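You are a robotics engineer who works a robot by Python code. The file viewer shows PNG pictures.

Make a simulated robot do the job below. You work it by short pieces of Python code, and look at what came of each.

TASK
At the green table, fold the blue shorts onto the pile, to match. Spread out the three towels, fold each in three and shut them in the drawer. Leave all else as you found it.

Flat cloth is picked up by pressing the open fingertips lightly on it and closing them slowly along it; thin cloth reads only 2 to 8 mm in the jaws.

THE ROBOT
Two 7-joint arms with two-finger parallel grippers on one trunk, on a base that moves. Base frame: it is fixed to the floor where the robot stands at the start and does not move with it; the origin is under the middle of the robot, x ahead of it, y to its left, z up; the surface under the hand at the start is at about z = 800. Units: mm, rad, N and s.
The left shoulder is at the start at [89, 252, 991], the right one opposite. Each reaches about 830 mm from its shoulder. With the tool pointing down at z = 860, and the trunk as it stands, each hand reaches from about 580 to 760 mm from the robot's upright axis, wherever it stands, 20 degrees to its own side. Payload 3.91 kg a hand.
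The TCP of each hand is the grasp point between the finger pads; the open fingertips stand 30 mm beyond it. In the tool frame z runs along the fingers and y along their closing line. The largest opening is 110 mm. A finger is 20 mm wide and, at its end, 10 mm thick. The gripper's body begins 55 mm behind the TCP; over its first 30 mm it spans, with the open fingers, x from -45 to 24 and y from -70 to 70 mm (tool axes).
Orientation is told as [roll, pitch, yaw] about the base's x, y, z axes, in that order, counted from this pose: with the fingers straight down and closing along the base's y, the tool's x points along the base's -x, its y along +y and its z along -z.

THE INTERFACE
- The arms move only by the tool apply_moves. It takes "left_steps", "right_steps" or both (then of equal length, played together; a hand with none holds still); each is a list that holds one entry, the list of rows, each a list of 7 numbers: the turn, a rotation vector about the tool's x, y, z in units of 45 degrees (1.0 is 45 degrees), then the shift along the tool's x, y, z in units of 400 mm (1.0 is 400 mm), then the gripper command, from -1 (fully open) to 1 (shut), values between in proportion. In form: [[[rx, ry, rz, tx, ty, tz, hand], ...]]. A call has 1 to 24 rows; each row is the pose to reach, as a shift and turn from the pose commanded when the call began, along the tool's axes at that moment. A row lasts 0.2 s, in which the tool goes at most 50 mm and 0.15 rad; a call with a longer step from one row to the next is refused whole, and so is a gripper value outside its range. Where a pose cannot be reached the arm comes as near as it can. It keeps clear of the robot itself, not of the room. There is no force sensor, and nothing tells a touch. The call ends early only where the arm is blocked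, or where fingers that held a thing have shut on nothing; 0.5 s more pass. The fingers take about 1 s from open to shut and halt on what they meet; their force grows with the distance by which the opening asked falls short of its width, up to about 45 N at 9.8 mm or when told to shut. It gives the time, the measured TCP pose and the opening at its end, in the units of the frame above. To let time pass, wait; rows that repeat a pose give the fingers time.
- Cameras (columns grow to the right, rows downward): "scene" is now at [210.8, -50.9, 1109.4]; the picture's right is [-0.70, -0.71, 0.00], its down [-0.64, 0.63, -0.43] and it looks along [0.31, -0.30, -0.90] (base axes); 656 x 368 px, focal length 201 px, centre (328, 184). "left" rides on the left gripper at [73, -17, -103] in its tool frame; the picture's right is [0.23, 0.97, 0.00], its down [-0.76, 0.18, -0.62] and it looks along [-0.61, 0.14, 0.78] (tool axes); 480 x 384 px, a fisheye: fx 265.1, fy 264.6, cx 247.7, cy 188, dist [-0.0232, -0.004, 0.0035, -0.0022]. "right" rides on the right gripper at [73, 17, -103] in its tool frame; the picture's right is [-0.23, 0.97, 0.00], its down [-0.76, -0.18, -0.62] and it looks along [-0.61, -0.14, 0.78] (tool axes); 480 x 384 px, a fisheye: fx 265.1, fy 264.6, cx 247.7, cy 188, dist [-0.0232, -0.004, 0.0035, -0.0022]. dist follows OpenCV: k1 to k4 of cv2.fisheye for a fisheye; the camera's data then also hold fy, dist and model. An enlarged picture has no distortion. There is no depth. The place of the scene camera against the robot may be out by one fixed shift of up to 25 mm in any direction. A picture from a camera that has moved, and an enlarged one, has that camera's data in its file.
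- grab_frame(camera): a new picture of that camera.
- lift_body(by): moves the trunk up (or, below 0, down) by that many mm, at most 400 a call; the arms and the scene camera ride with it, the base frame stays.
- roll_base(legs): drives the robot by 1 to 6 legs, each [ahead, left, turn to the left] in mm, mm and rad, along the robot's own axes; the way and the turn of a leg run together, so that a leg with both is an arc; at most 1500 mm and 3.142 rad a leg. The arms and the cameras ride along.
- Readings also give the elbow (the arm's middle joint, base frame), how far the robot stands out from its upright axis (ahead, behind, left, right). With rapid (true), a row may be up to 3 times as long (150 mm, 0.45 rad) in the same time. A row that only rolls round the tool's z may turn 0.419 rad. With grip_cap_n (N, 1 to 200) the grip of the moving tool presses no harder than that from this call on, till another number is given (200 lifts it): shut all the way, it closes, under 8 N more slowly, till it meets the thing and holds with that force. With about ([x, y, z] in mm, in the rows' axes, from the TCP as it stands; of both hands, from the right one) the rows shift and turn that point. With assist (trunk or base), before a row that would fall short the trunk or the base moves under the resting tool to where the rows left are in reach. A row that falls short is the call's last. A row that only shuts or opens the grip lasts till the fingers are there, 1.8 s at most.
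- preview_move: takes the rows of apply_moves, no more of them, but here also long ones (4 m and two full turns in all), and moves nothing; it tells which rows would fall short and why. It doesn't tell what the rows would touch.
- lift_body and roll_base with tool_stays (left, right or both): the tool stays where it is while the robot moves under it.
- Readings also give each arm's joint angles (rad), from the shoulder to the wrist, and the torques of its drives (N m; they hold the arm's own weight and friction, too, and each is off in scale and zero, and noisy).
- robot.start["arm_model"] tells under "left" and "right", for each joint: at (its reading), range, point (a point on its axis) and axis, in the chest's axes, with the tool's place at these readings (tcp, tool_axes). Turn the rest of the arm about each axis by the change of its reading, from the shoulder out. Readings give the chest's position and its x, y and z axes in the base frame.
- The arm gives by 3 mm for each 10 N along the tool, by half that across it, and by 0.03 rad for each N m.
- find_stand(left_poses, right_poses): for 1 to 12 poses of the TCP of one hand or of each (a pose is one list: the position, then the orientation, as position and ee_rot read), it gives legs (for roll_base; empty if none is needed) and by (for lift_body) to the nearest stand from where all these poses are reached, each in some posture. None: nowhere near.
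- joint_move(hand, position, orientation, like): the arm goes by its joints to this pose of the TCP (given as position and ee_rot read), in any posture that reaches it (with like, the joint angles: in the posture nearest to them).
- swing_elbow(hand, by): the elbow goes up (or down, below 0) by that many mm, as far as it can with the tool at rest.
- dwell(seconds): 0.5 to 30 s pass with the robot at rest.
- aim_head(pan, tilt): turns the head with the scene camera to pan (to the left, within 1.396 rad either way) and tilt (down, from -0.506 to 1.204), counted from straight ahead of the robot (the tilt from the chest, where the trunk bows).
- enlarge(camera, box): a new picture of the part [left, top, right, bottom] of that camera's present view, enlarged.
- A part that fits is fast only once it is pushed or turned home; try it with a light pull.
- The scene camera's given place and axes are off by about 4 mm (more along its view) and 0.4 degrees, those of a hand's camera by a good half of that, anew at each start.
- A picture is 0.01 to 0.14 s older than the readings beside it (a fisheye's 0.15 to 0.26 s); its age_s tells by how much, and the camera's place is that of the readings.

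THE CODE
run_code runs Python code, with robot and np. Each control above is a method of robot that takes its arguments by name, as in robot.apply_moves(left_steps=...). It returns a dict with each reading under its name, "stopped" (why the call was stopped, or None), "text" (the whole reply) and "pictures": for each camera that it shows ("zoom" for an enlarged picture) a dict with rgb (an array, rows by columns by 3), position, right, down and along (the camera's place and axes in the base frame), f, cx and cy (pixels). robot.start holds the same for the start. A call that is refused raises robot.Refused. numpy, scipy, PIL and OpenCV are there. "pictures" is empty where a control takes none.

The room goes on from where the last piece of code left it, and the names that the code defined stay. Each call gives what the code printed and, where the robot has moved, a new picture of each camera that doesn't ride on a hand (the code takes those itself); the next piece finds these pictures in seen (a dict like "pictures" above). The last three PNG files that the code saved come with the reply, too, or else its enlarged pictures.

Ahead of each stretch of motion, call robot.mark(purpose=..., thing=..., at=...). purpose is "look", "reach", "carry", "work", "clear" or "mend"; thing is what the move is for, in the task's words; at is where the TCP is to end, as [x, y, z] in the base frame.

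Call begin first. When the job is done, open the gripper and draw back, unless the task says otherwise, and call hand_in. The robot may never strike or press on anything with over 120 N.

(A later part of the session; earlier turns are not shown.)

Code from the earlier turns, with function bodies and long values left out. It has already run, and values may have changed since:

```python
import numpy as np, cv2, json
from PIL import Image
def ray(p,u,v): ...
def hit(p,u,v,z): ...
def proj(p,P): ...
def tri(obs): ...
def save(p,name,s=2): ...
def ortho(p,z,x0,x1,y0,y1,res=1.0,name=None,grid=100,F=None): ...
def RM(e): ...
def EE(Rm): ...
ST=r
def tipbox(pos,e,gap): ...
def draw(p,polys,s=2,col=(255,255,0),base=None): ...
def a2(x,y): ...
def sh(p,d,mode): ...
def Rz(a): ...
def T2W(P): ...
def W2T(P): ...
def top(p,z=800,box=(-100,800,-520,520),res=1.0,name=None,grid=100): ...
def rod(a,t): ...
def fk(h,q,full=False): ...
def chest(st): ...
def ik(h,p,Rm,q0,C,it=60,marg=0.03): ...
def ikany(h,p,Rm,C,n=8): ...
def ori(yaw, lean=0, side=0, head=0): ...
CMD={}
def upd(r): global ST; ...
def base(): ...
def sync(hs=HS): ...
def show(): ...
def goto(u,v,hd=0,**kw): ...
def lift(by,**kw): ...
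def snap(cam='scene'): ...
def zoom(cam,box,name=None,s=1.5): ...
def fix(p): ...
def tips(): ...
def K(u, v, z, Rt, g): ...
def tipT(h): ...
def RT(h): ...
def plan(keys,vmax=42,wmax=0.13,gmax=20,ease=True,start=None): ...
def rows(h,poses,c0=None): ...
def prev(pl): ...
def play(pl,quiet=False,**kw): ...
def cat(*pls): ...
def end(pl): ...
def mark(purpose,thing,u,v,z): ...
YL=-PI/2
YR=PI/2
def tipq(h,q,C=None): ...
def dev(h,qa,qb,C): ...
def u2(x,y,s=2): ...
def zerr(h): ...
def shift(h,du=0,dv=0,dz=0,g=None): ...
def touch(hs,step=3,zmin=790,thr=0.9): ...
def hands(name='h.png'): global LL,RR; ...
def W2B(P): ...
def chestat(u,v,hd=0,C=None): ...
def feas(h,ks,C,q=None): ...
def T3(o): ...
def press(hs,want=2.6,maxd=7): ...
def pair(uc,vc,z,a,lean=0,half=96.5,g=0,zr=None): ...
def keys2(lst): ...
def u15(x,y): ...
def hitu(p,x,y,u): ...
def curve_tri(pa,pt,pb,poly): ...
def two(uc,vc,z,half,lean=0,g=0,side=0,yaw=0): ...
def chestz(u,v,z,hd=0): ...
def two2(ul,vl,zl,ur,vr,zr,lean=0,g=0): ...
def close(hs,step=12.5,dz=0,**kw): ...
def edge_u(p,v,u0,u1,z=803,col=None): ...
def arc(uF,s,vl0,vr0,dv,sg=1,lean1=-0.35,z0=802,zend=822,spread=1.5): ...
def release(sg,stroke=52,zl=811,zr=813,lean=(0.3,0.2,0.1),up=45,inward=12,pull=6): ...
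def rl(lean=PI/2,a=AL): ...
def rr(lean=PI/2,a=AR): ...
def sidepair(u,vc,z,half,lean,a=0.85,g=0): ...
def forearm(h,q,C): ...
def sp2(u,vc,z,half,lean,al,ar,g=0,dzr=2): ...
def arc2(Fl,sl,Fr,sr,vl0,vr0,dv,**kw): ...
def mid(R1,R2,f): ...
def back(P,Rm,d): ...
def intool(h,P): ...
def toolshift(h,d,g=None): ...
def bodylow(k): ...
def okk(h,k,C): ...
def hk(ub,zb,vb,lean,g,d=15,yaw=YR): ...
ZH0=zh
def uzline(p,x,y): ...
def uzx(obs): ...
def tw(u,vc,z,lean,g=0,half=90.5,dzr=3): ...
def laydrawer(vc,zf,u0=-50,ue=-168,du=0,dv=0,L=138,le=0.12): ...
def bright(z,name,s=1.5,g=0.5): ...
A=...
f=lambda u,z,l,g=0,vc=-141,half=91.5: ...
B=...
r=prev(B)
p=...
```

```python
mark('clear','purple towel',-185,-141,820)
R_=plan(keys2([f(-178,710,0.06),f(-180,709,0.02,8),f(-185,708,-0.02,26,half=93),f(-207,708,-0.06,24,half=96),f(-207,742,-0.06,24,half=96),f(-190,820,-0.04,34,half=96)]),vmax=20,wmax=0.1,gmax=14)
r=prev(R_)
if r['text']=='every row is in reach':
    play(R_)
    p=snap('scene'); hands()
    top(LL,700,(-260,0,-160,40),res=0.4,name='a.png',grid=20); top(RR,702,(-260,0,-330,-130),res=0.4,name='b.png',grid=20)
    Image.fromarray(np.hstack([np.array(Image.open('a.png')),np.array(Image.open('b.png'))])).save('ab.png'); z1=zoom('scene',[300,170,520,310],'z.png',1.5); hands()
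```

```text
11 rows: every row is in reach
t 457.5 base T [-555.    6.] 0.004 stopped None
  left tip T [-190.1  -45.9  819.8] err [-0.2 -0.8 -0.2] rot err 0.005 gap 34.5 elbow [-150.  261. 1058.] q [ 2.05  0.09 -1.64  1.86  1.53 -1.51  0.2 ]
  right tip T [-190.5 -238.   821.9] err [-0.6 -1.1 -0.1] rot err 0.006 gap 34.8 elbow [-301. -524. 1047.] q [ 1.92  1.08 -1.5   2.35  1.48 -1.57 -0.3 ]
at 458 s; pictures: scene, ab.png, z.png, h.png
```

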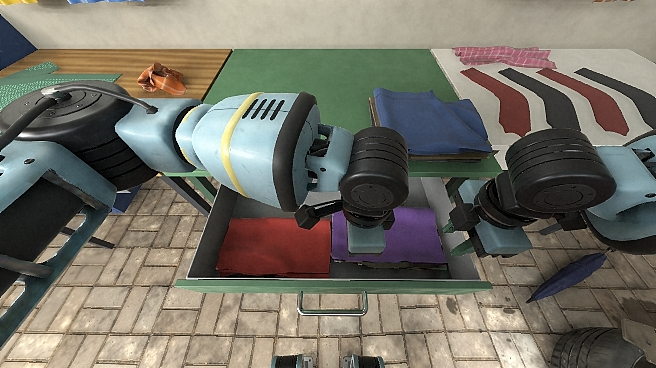

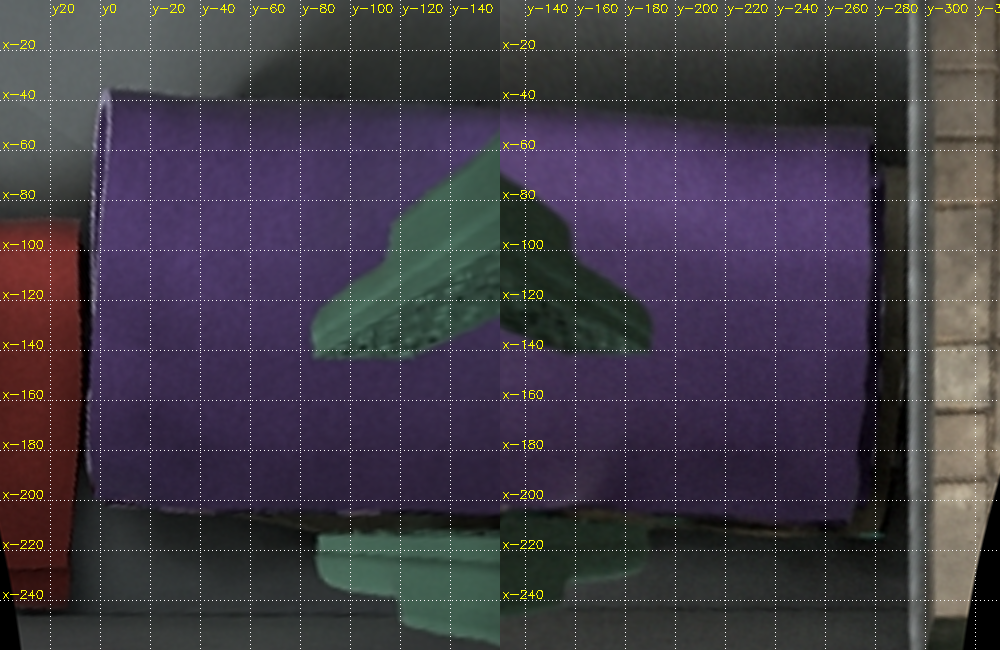

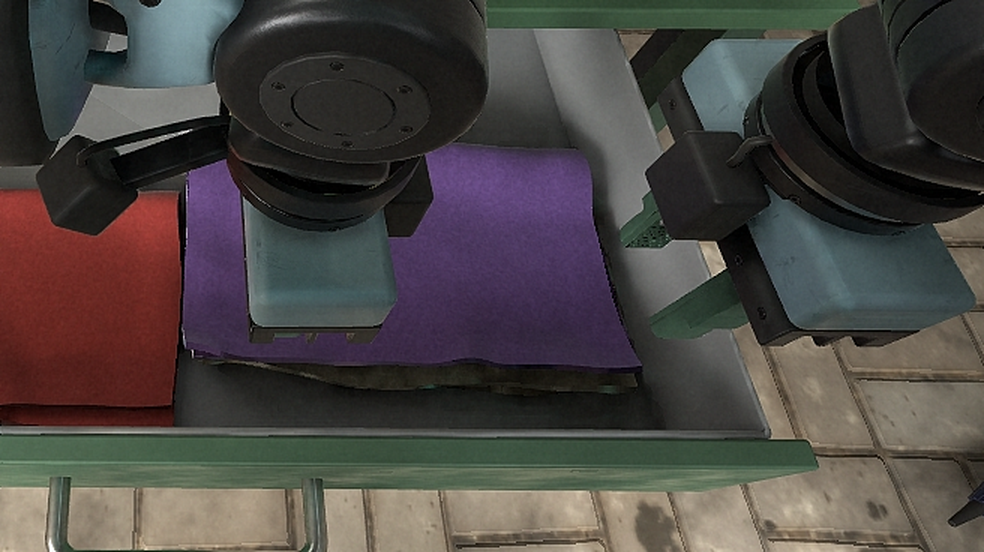

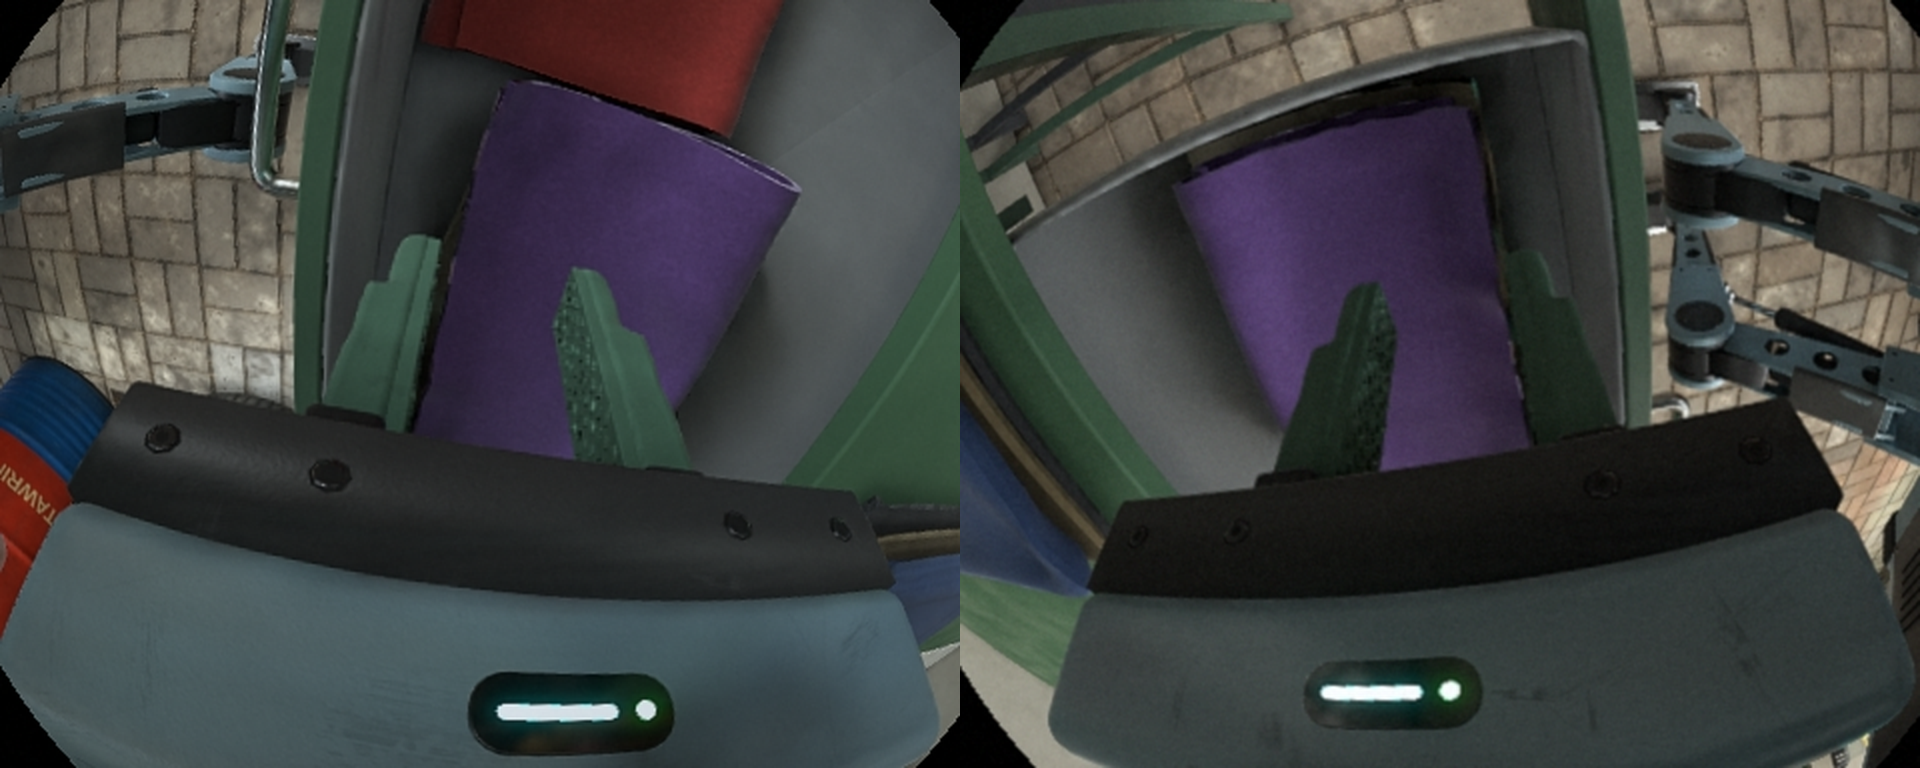

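```python
mark('reach','drawer handle',-300,0,703)
A=plan({'left':[K(-270,-18,818,ori(YL,0.08),34),K(-308,0,790,ori(YL,0.18),34),hk(-304,717,0,0.22,34,d=-38,yaw=YL)],
        'right':[K(-180,-255,845,ori(YR,0.0),50),K(-172,-280,870,ori(YR,0.0),65),K(-165,-300,885,ori(YR,0.0),80)]},vmax=30)
r=prev(A)
if r['text']=='every row is in reach':
    play(A)
    p=snap('scene'); save(p,'s.png'); z1=zoom('scene',[190,160,490,330],'z.png',1.6); hands(); L6=LL
```

```text
8 rows: every row is in reach
t 459.6 base T [-555.    6.] 0.004 stopped None
  left tip T [-3.125e+02 -1.000e-01  7.541e+02] err [-0.3 -0.1  0. ] rot err 0.003 gap 34.5 elbow [-155.  221. 1029.] q [ 1.99 -0.03 -1.93  2.33  1.09 -1.57  0.85]
  right tip T [-165.6 -301.1  884.7] err [-0.7 -1.2 -0.3] rot err 0.003 gap 79.8 elbow [-346. -549. 1073.] q [ 2.02  1.24 -1.38  2.28  1.62 -1.67 -0.53]
at 460 s; pictures: scene, s.png, z.png, h.png
```

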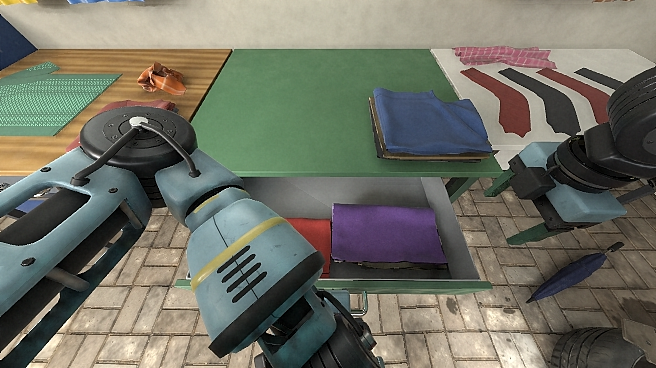

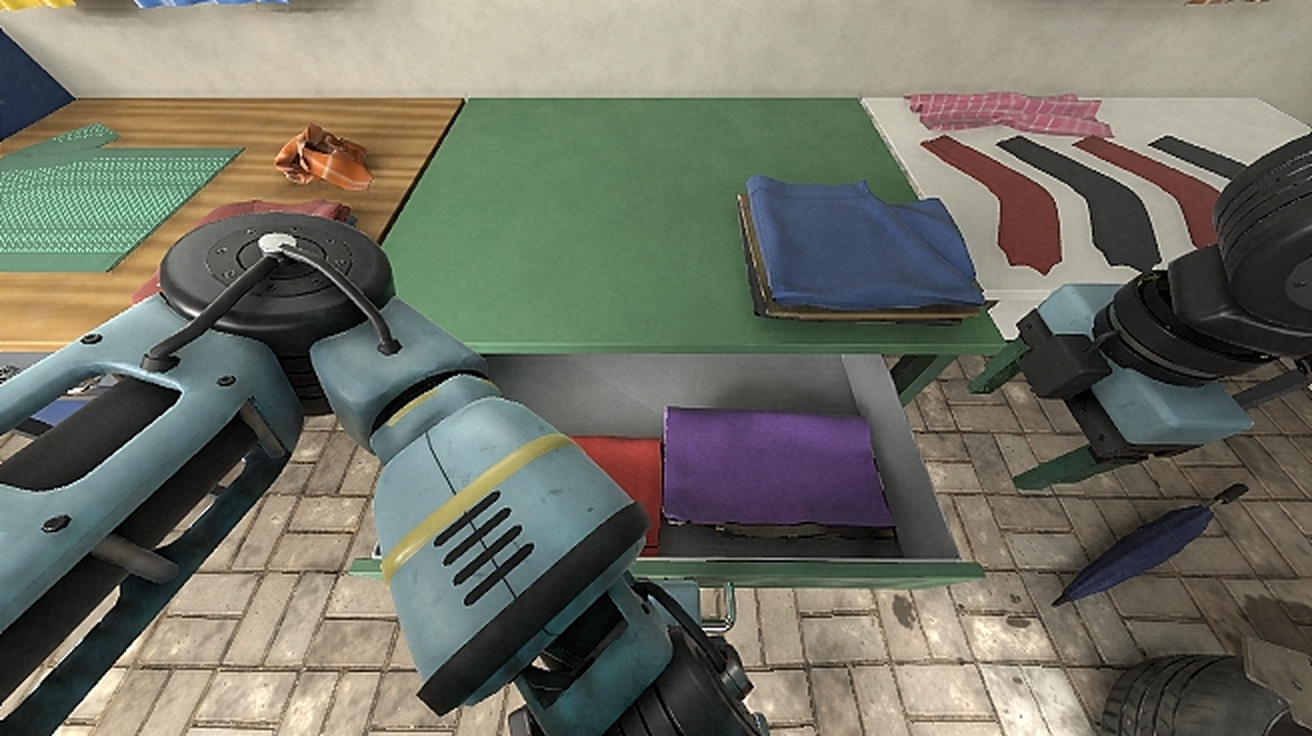

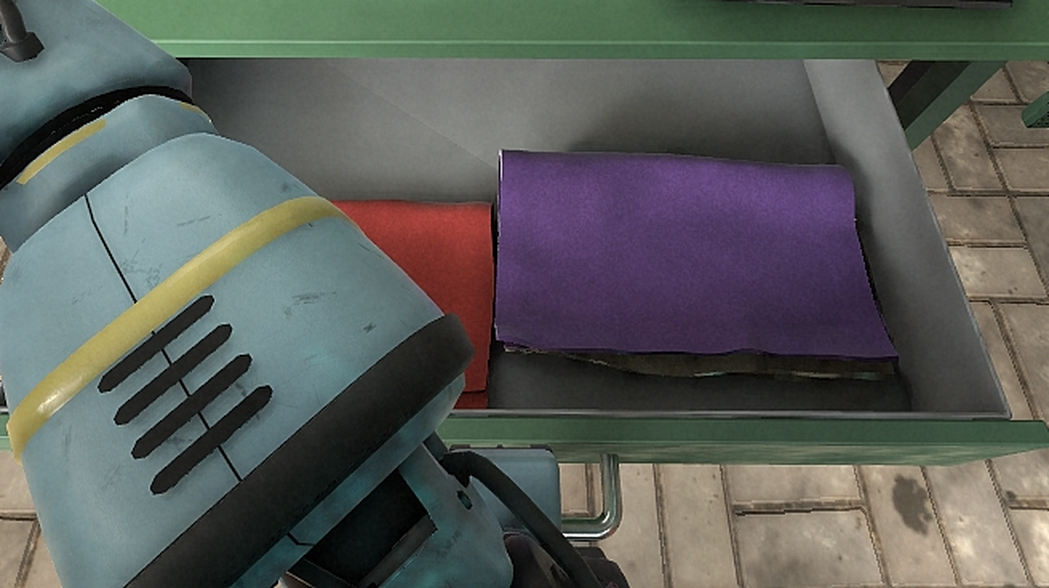

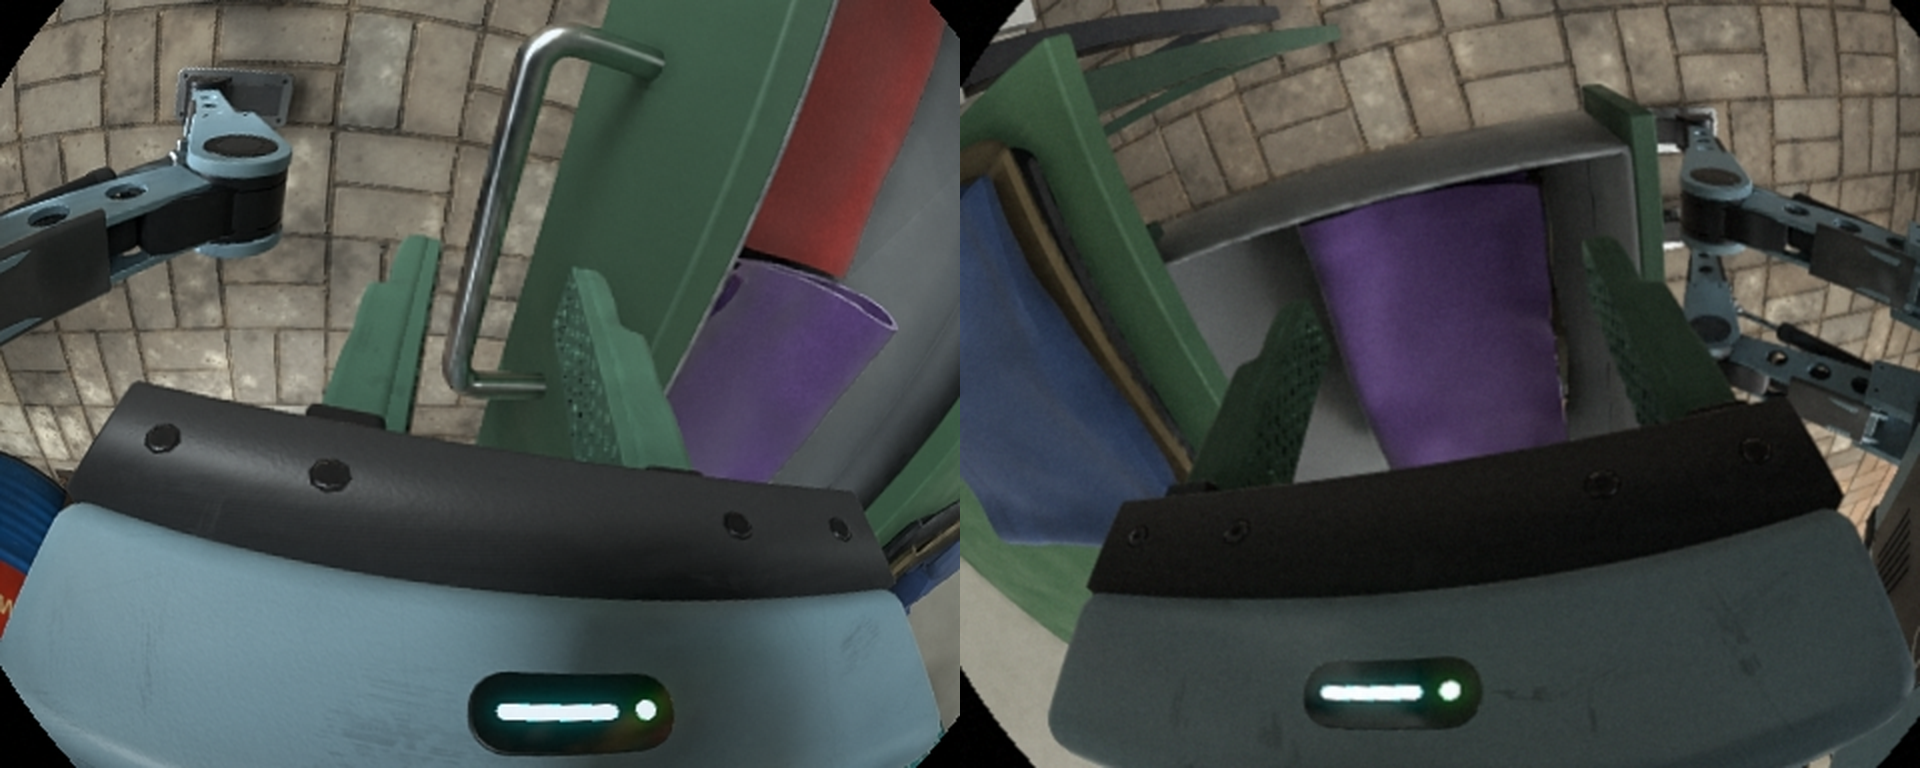

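```python
for zz in (710,717,724): print(zz,[W2T(hit(L6,*u2(x,y),zz)).round(1) for x,y in [(505,170),(478,270),(657,66),(546,384)]])
pl=plan({'left':[hk(-305,717,0,0.22,32,d=15,yaw=YL),hk(-200,717,0,0.4,0,yaw=YL),hk(-100,717,0,0.66,0,yaw=YL),hk(-15,717,0,0.8,0,yaw=YL)]},vmax=26); prev(pl)
```

```text
710 [array([-304.4,   24.3,  710. ]), array([-305.1,  -16.2,  710. ]), array([-260.9,   75. ,  710. ]), array([-260.8,  -71.2,  710. ])]
717 [array([-306.6,   26.3,  717. ]), array([-307.3,  -12.5,  717. ]), array([-264.9,   74.9,  717. ]), array([-264.8,  -65.2,  717. ])]
724 [array([-308.8,   28.3,  724. ]), array([-309.5,   -8.8,  724. ]), array([-268.9,   74.9,  724. ]), array([-268.8,  -59.3,  724. ])]
15 rows: every row is in reach
at 460 s; pictures: scene
```

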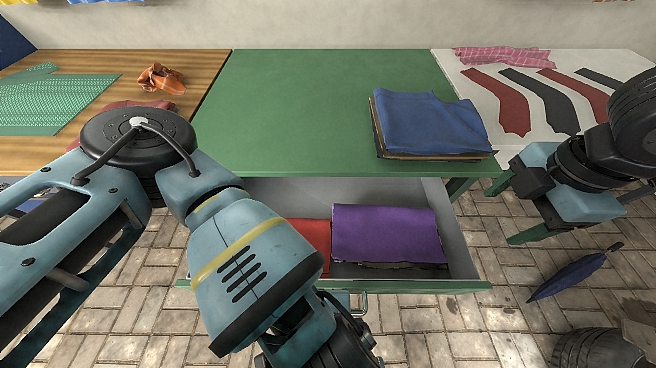

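```python
play(plan({'left':[hk(-306,715.5,0,0.22,32,d=-8,yaw=YL),hk(-306,715.5,0,0.22,30,d=14,yaw=YL)]},vmax=22),quiet=True); close(['left'],step=16)
print(ST['left_joint torques'])
mark('work','drawer (shut)',-14,0,705)
if 9<ST['left_finger_gap']<15:
    pl=plan({'left':[hk(-200,715.5,0,0.4,0,d=14,yaw=YL),hk(-100,715.5,0,0.68,0,d=14,yaw=YL),hk(-48,715.5,0,0.8,0,d=14,yaw=YL)]},vmax=24)
    r=play(pl); print(ST['left_joint torques'])
p=snap('scene'); save(p,'s.png'); hands()
```

```text
t 461.8 base T [-555.    6.] 0.004 stopped None
  left tip T [-3.036e+02 -3.000e-01  7.017e+02] err [-0.6 -0.3 -0.1] rot err 0.004 gap 11.8 elbow [-159.  225. 1003.] q [ 1.92 -0.03 -2.06  2.24  0.96 -1.49  0.82]
  right tip T [-165.6 -301.1  884.6] err [-0.7 -1.2 -0.4] rot err 0.003 gap 79.8 elbow [-346. -549. 1073.] q [ 2.02  1.24 -1.38  2.28  1.62 -1.67 -0.53]
[12.75, 0.49, 5.62, 3.09, -0.27, -0.34, 0.11]
t 464.6 base T [-555.    6.] 0.004 stopped None
  left tip T [-4.64e+01 -3.00e-01  7.04e+02] err [-8.  -0.3 -1.2] rot err 0.023 gap 11.8 elbow [-151.  245. 1042.] q [ 2.05  0.02 -2.22  1.81  0.56 -1.34  0.64]
  right tip T [-166.2 -300.6  885.3] err [-1.3 -0.7  0.3] rot err 0.005 gap 79.8 elbow [-347. -549. 1073.] q [ 2.02  1.24 -1.38  2.28  1.62 -1.67 -0.53]
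[23.17, 2.19, 7.85, -4.91, -3.2, -1.16, 0.12]
at 465 s; pictures: scene, s.png, h.png
```

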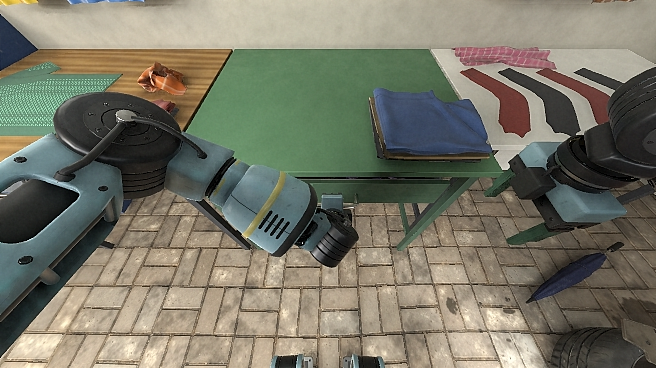

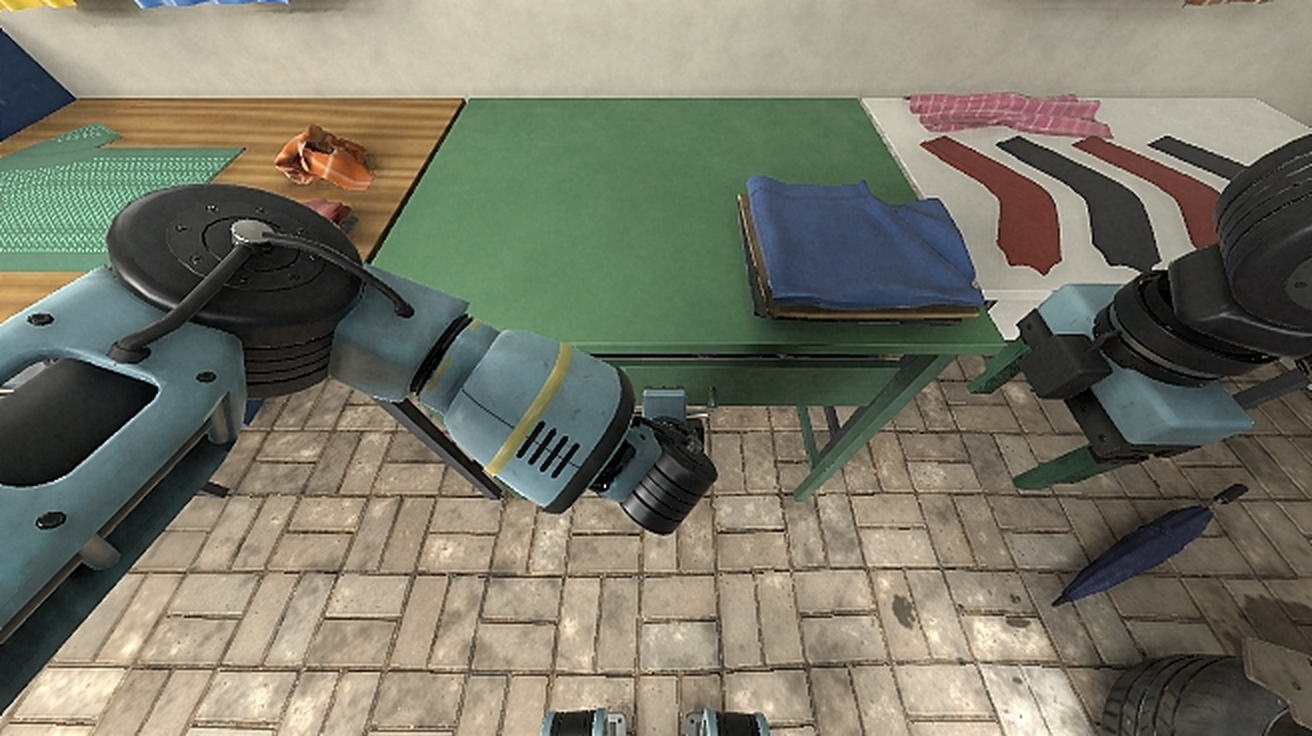

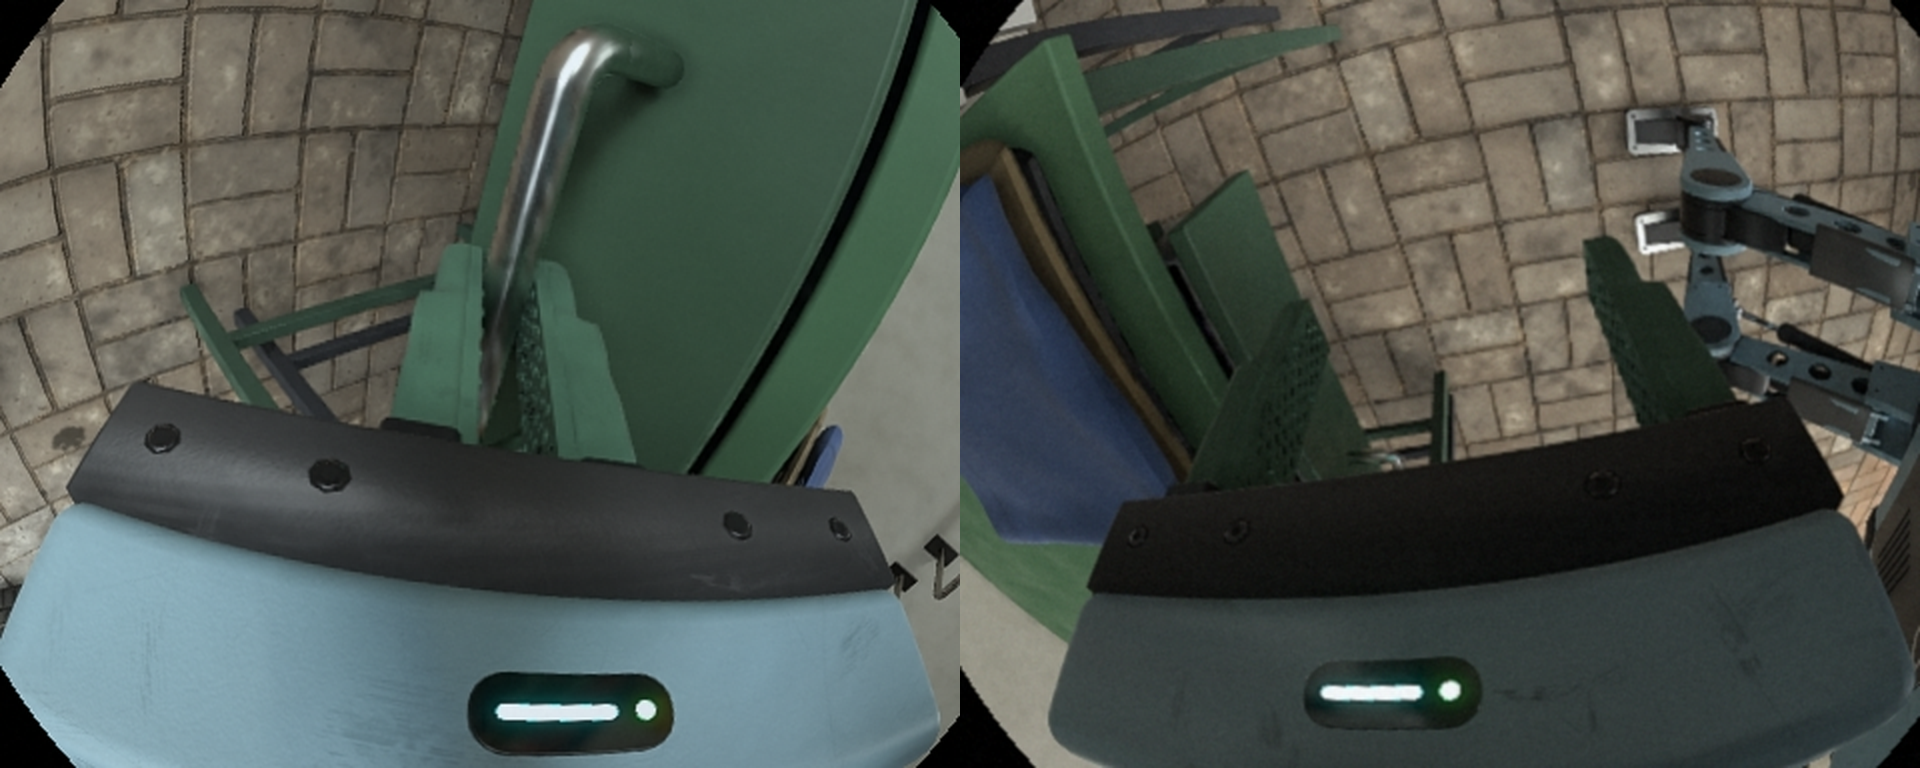

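```python
mark('work','drawer (shut)',-14,0,705)
r=play(plan({'left':[hk(-17,715.5,0,0.8,0,d=14,yaw=YL)]},vmax=11),quiet=True)
t1=tipT('left'); print(t1.round(1),(t1-W2T(CMD['left'][0]+30*CMD['left'][1][:,2])).round(1),ST['left_joint torques'],r['stopped'])
if not r['stopped']:
    r=play({'left':[hk(-13,715.5,0,0.8,0,d=14,yaw=YL)]},quiet=True)
    t2=tipT('left'); print(t2.round(1),(t2-W2T(CMD['left'][0]+30*CMD['left'][1][:,2])).round(1),ST['left_joint torques'],r['stopped'])
p=snap('scene'); save(p,'s.png'); hands()
```

```text
[ -7.    0.  705.7] [0. 0. 0.] [24.21, 2.29, 8.88, -5.25, -3.27, -0.99, 0.16] None
[ -3.    0.  705.7] [0. 0. 0.] [25.23, 2.85, 8.62, -7.13, -3.6, -0.9, -0.04] None
at 466 s; pictures: scene, s.png, h.png
```

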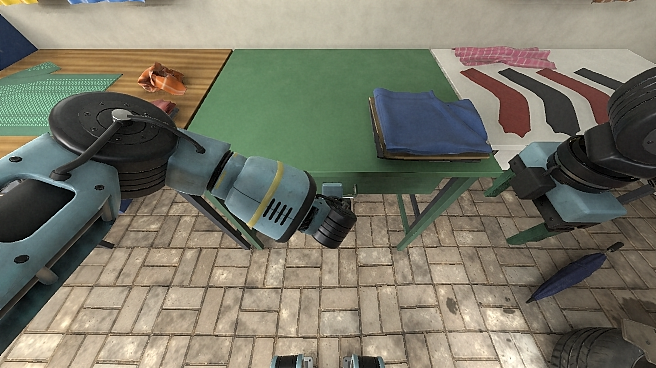

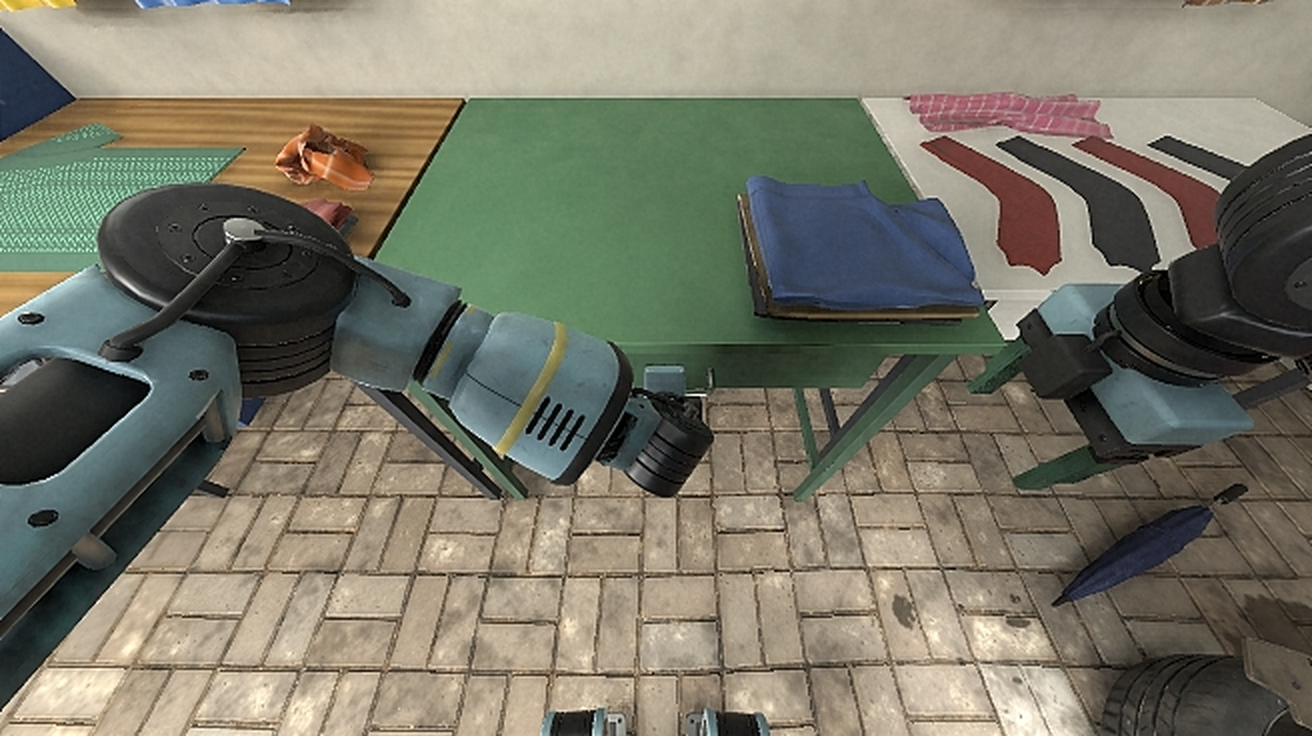

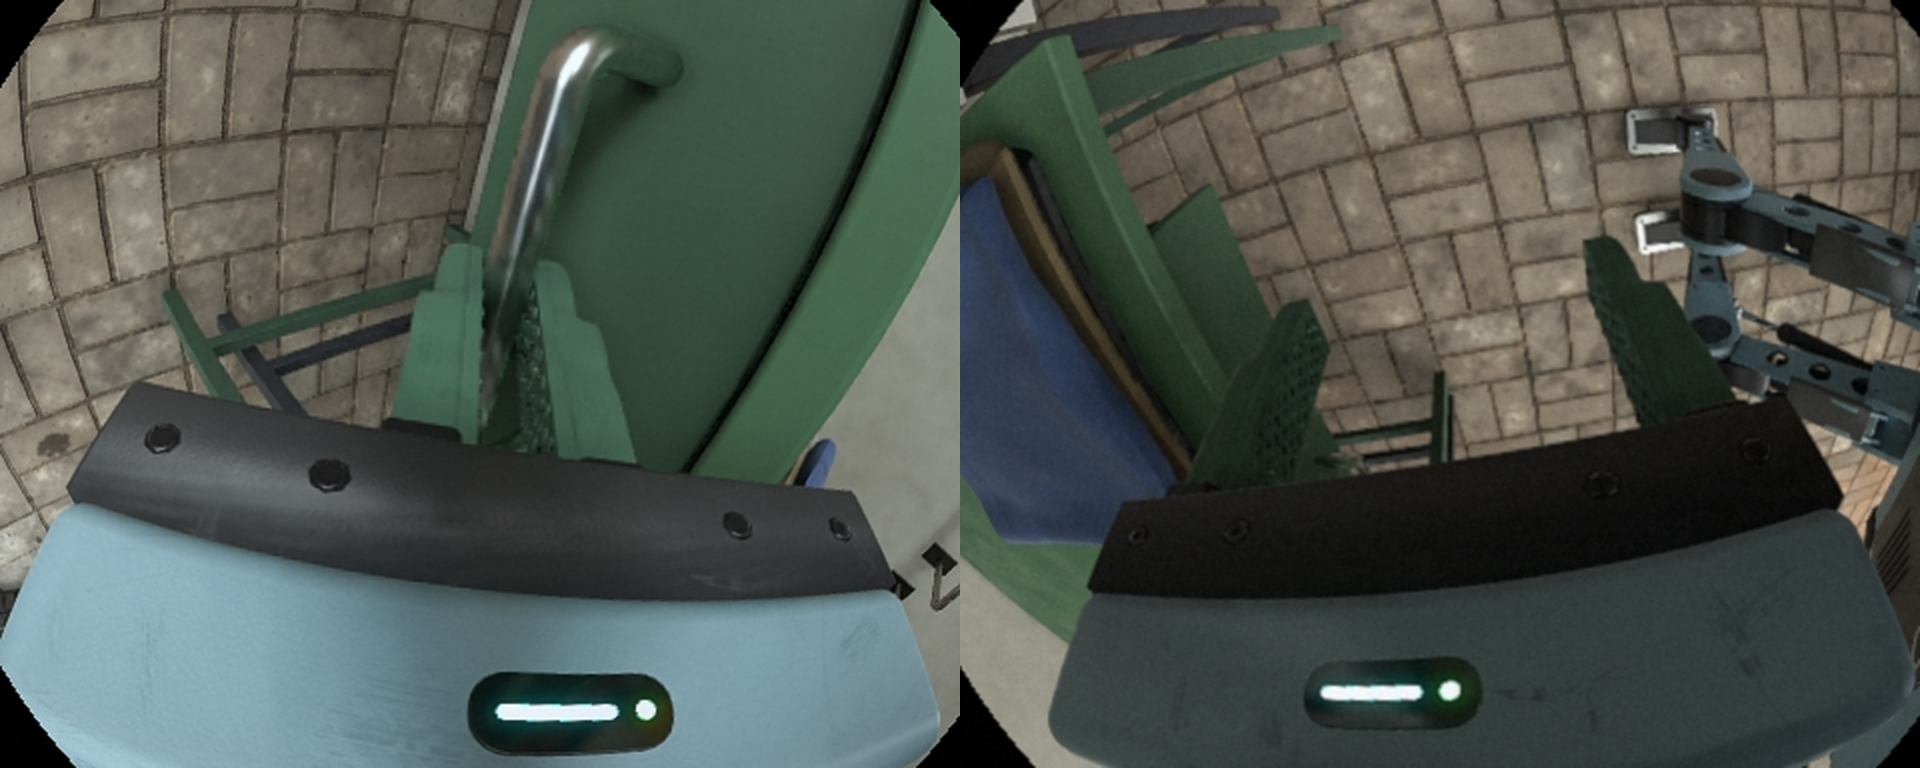

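```python
show()
zh2=zoom('scene',[300,160,450,215],'z.png',1.5)
print('start: bottom edge',[hitu(ZH0,*u2(368,338,1.3),uu) for uu in (14,)])
print('now',[W2T(hit(p,*u2(x,y),664)).round(1) for x,y in [(780,387.5)]], 'start',W2T(hit(ZH0,*u2(600,338,1.3),664)).round(1))
```

```text
t 466.3 base T [-555.    6.] 0.004 stopped None
  left tip T [-1.350e+01 -4.000e-01  7.037e+02] err [-10.1  -0.3  -1.5] rot err 0.023 gap 11.8 elbow [-151.  248. 1042.] q [ 2.05  0.04 -2.21  1.72  0.58 -1.25  0.56]
  right tip T [-166.4 -300.6  885.5] err [-1.5 -0.7  0.5] rot err 0.005 gap 79.8 elbow [-347. -549. 1073.] q [ 2.02  1.24 -1.38  2.28  1.62 -1.67 -0.53]
start: bottom edge [array([ 14.,  -4., 664.])]
now [array([  14.7, -190.6,  664. ])] start [  13.7 -134.9  664. ]
at 466 s; pictures: z.png
```

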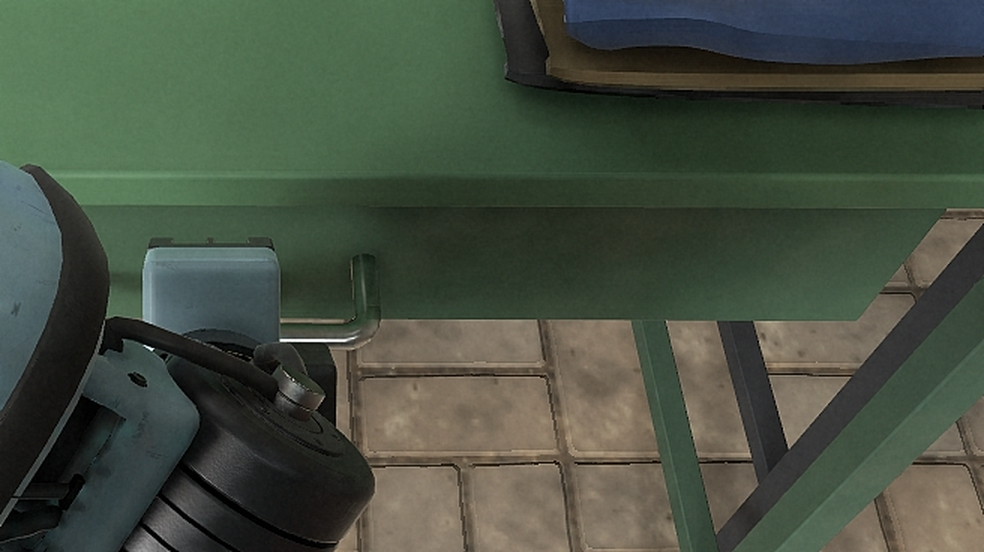

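```python
print(W2T(hit(zh2,*u2(600,320,1.5),664)).round(1))
mark('clear','drawer handle',-165,280,885)
A=plan({'left':[hk(-23,715,0,0.8,0,d=14,yaw=YL),hk(-24,715,0,0.8,30,d=12,yaw=YL),hk(-24,715,0,0.8,32,d=-30,yaw=YL)]},vmax=20,gmax=16)
B=plan({'left':[K(-110,50,790,ori(YL,0.55),60),K(-160,200,860,ori(YL,0.15),95),K(-165,290,885,ori(YL,0.0),110)]},start=end(A))
Rr=plan({'right':[shift('right',g=110)]},gmax=15)['right']
pl=cat(A,B); n=len(pl['left']); pl['right']=[CMD['right']]*(n-len(Rr))+Rr
r=prev(pl)
if r['text']=='every row is in reach':
    play(pl)
    p=snap('scene'); save(p,'s.png'); zf=zoom('scene',[210,160,450,220],'z.png',1.5); zp=zoom('scene',[355,70,515,175],'z2.png',1.5)
```

```text
[  12.2 -195.6  664. ]
16 rows: every row is in reach
t 470.5 base T [-555.    6.] 0.004 stopped None
  left tip T [-165.3  289.1  885.1] err [-0.3 -0.9  0.1] rot err 0.003 gap 107.5 elbow [-328.  547. 1149.] q [ 2.62  1.12 -2.05  2.29  1.72 -1.41 -0.47]
  right tip T [-164.9 -300.8  885.1] err [ 0.1 -1.   0.1] rot err 0.006 gap 110.0 elbow [-346. -550. 1075.] q [ 2.05  1.24 -1.41  2.28  1.62 -1.66 -0.53]
at 471 s; pictures: scene, s.png, z.png, z2.png
```

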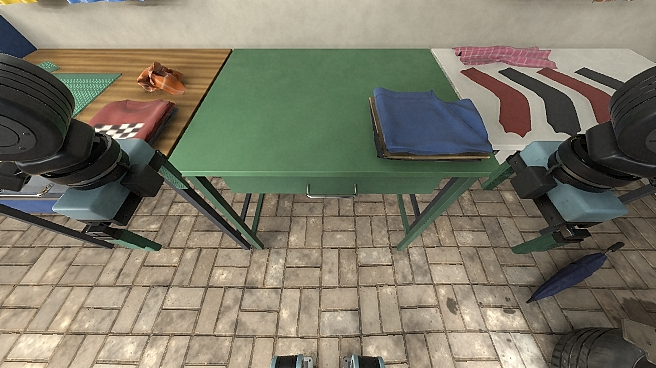

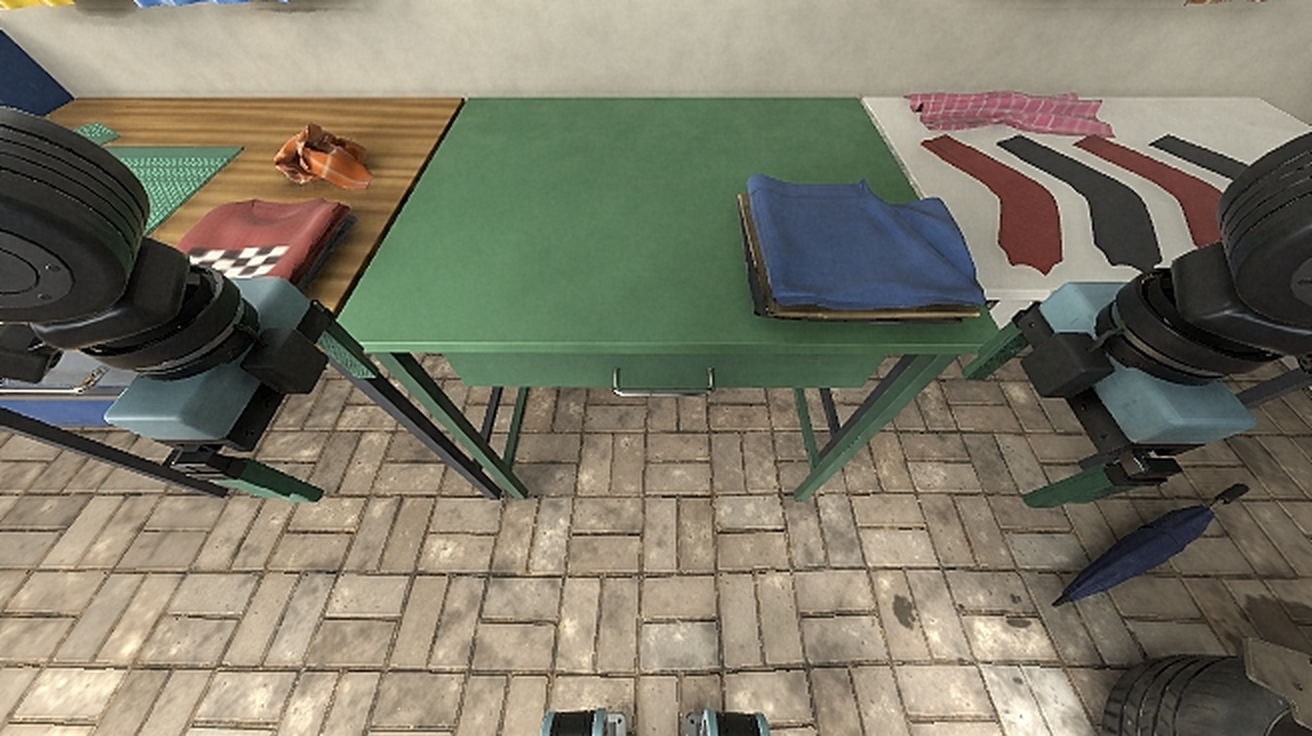

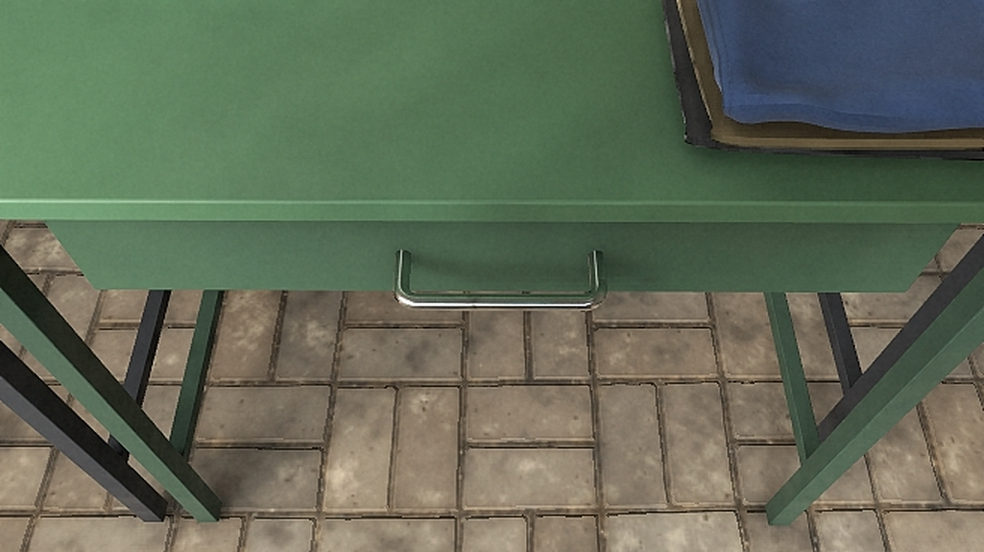

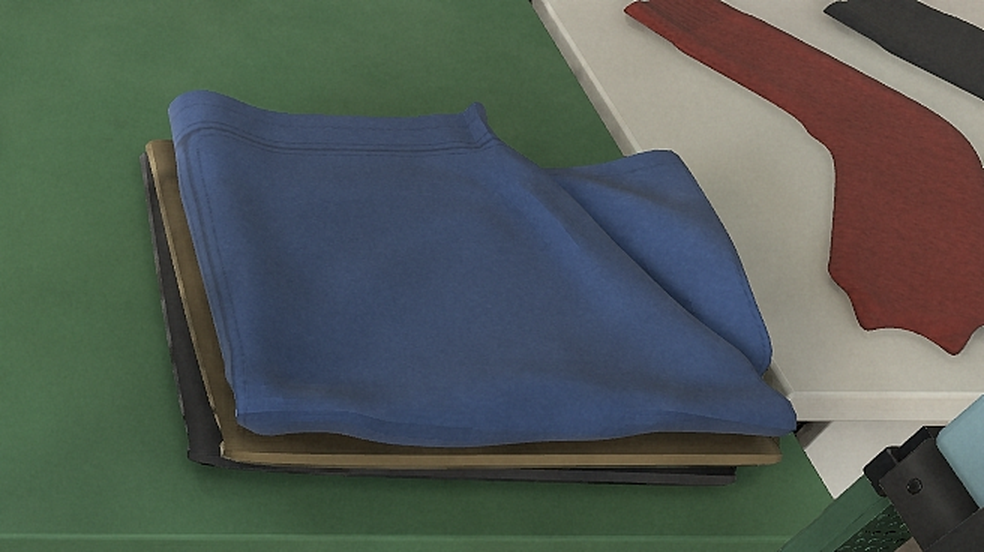

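```python
for nm,z_,s,bar,edge,bot in [('start',ZH0,1.3,(368,365),(368,262),(368,338)),('now',zf,1.5,(500,301.5),(500,221.5),(500,291))]:
    e=W2T(hit(z_,*u2(*edge,s),775))[0]; print(nm,'bar',round(W2T(hit(z_,*u2(*bar,s),716))[0]-e,1),'front',round(W2T(hit(z_,*u2(*bot,s),664))[0]-e,1))
hands()
```

```text
start bar -25.8 front 14.0
now bar -26.1 front 14.0
at 471 s; pictures: h.png
```

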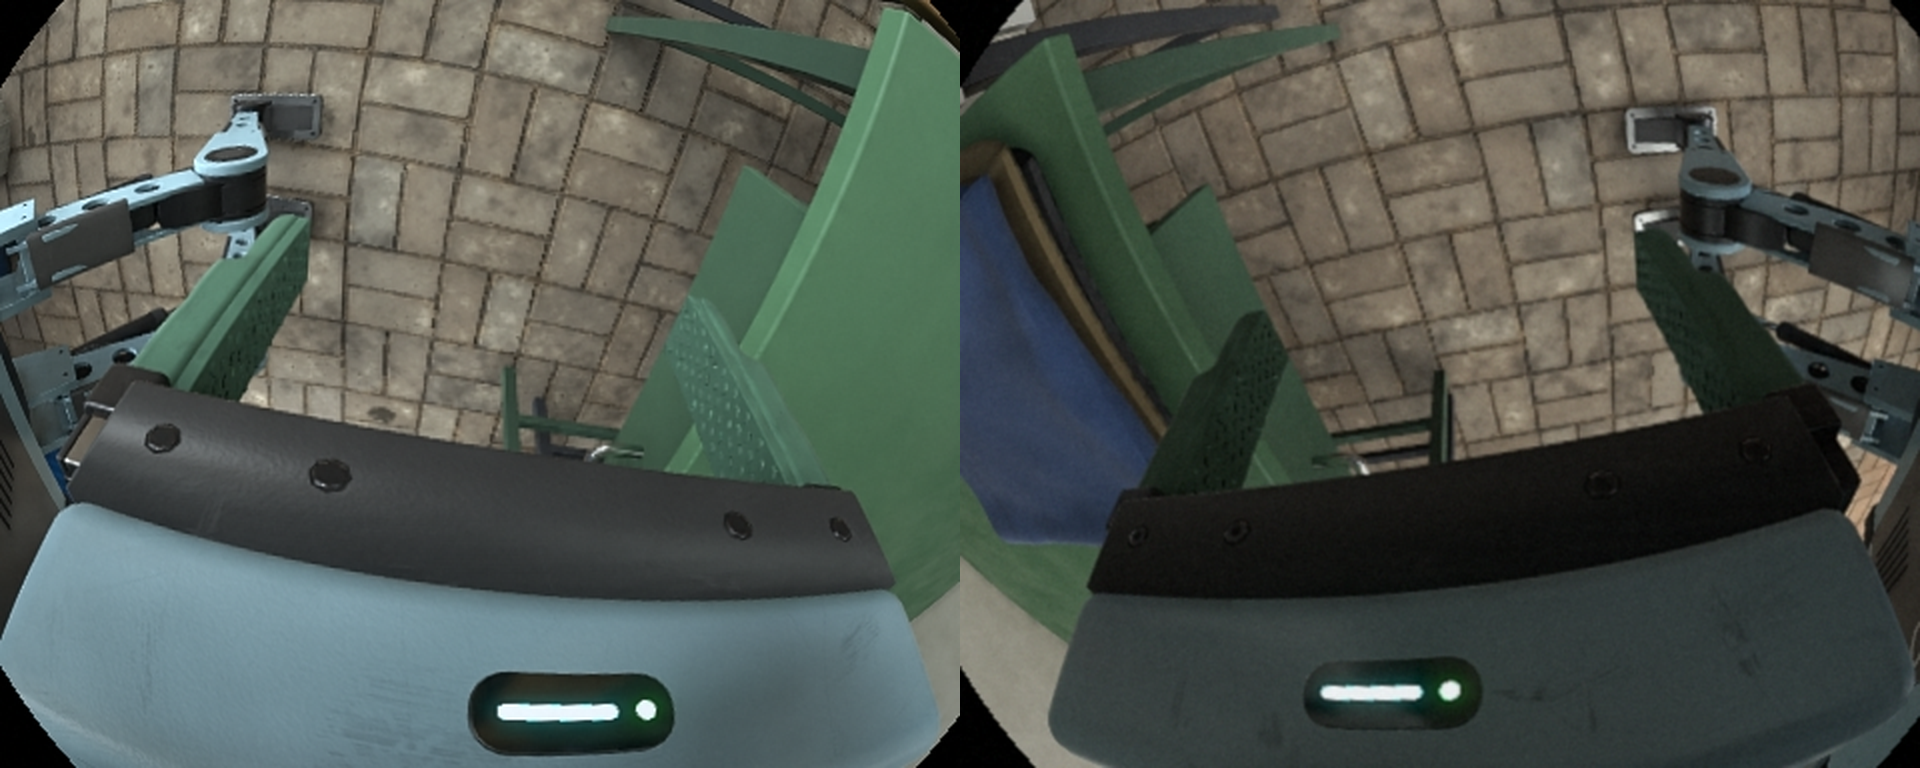

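Request:
hand_in()

```text
Handed in.
```

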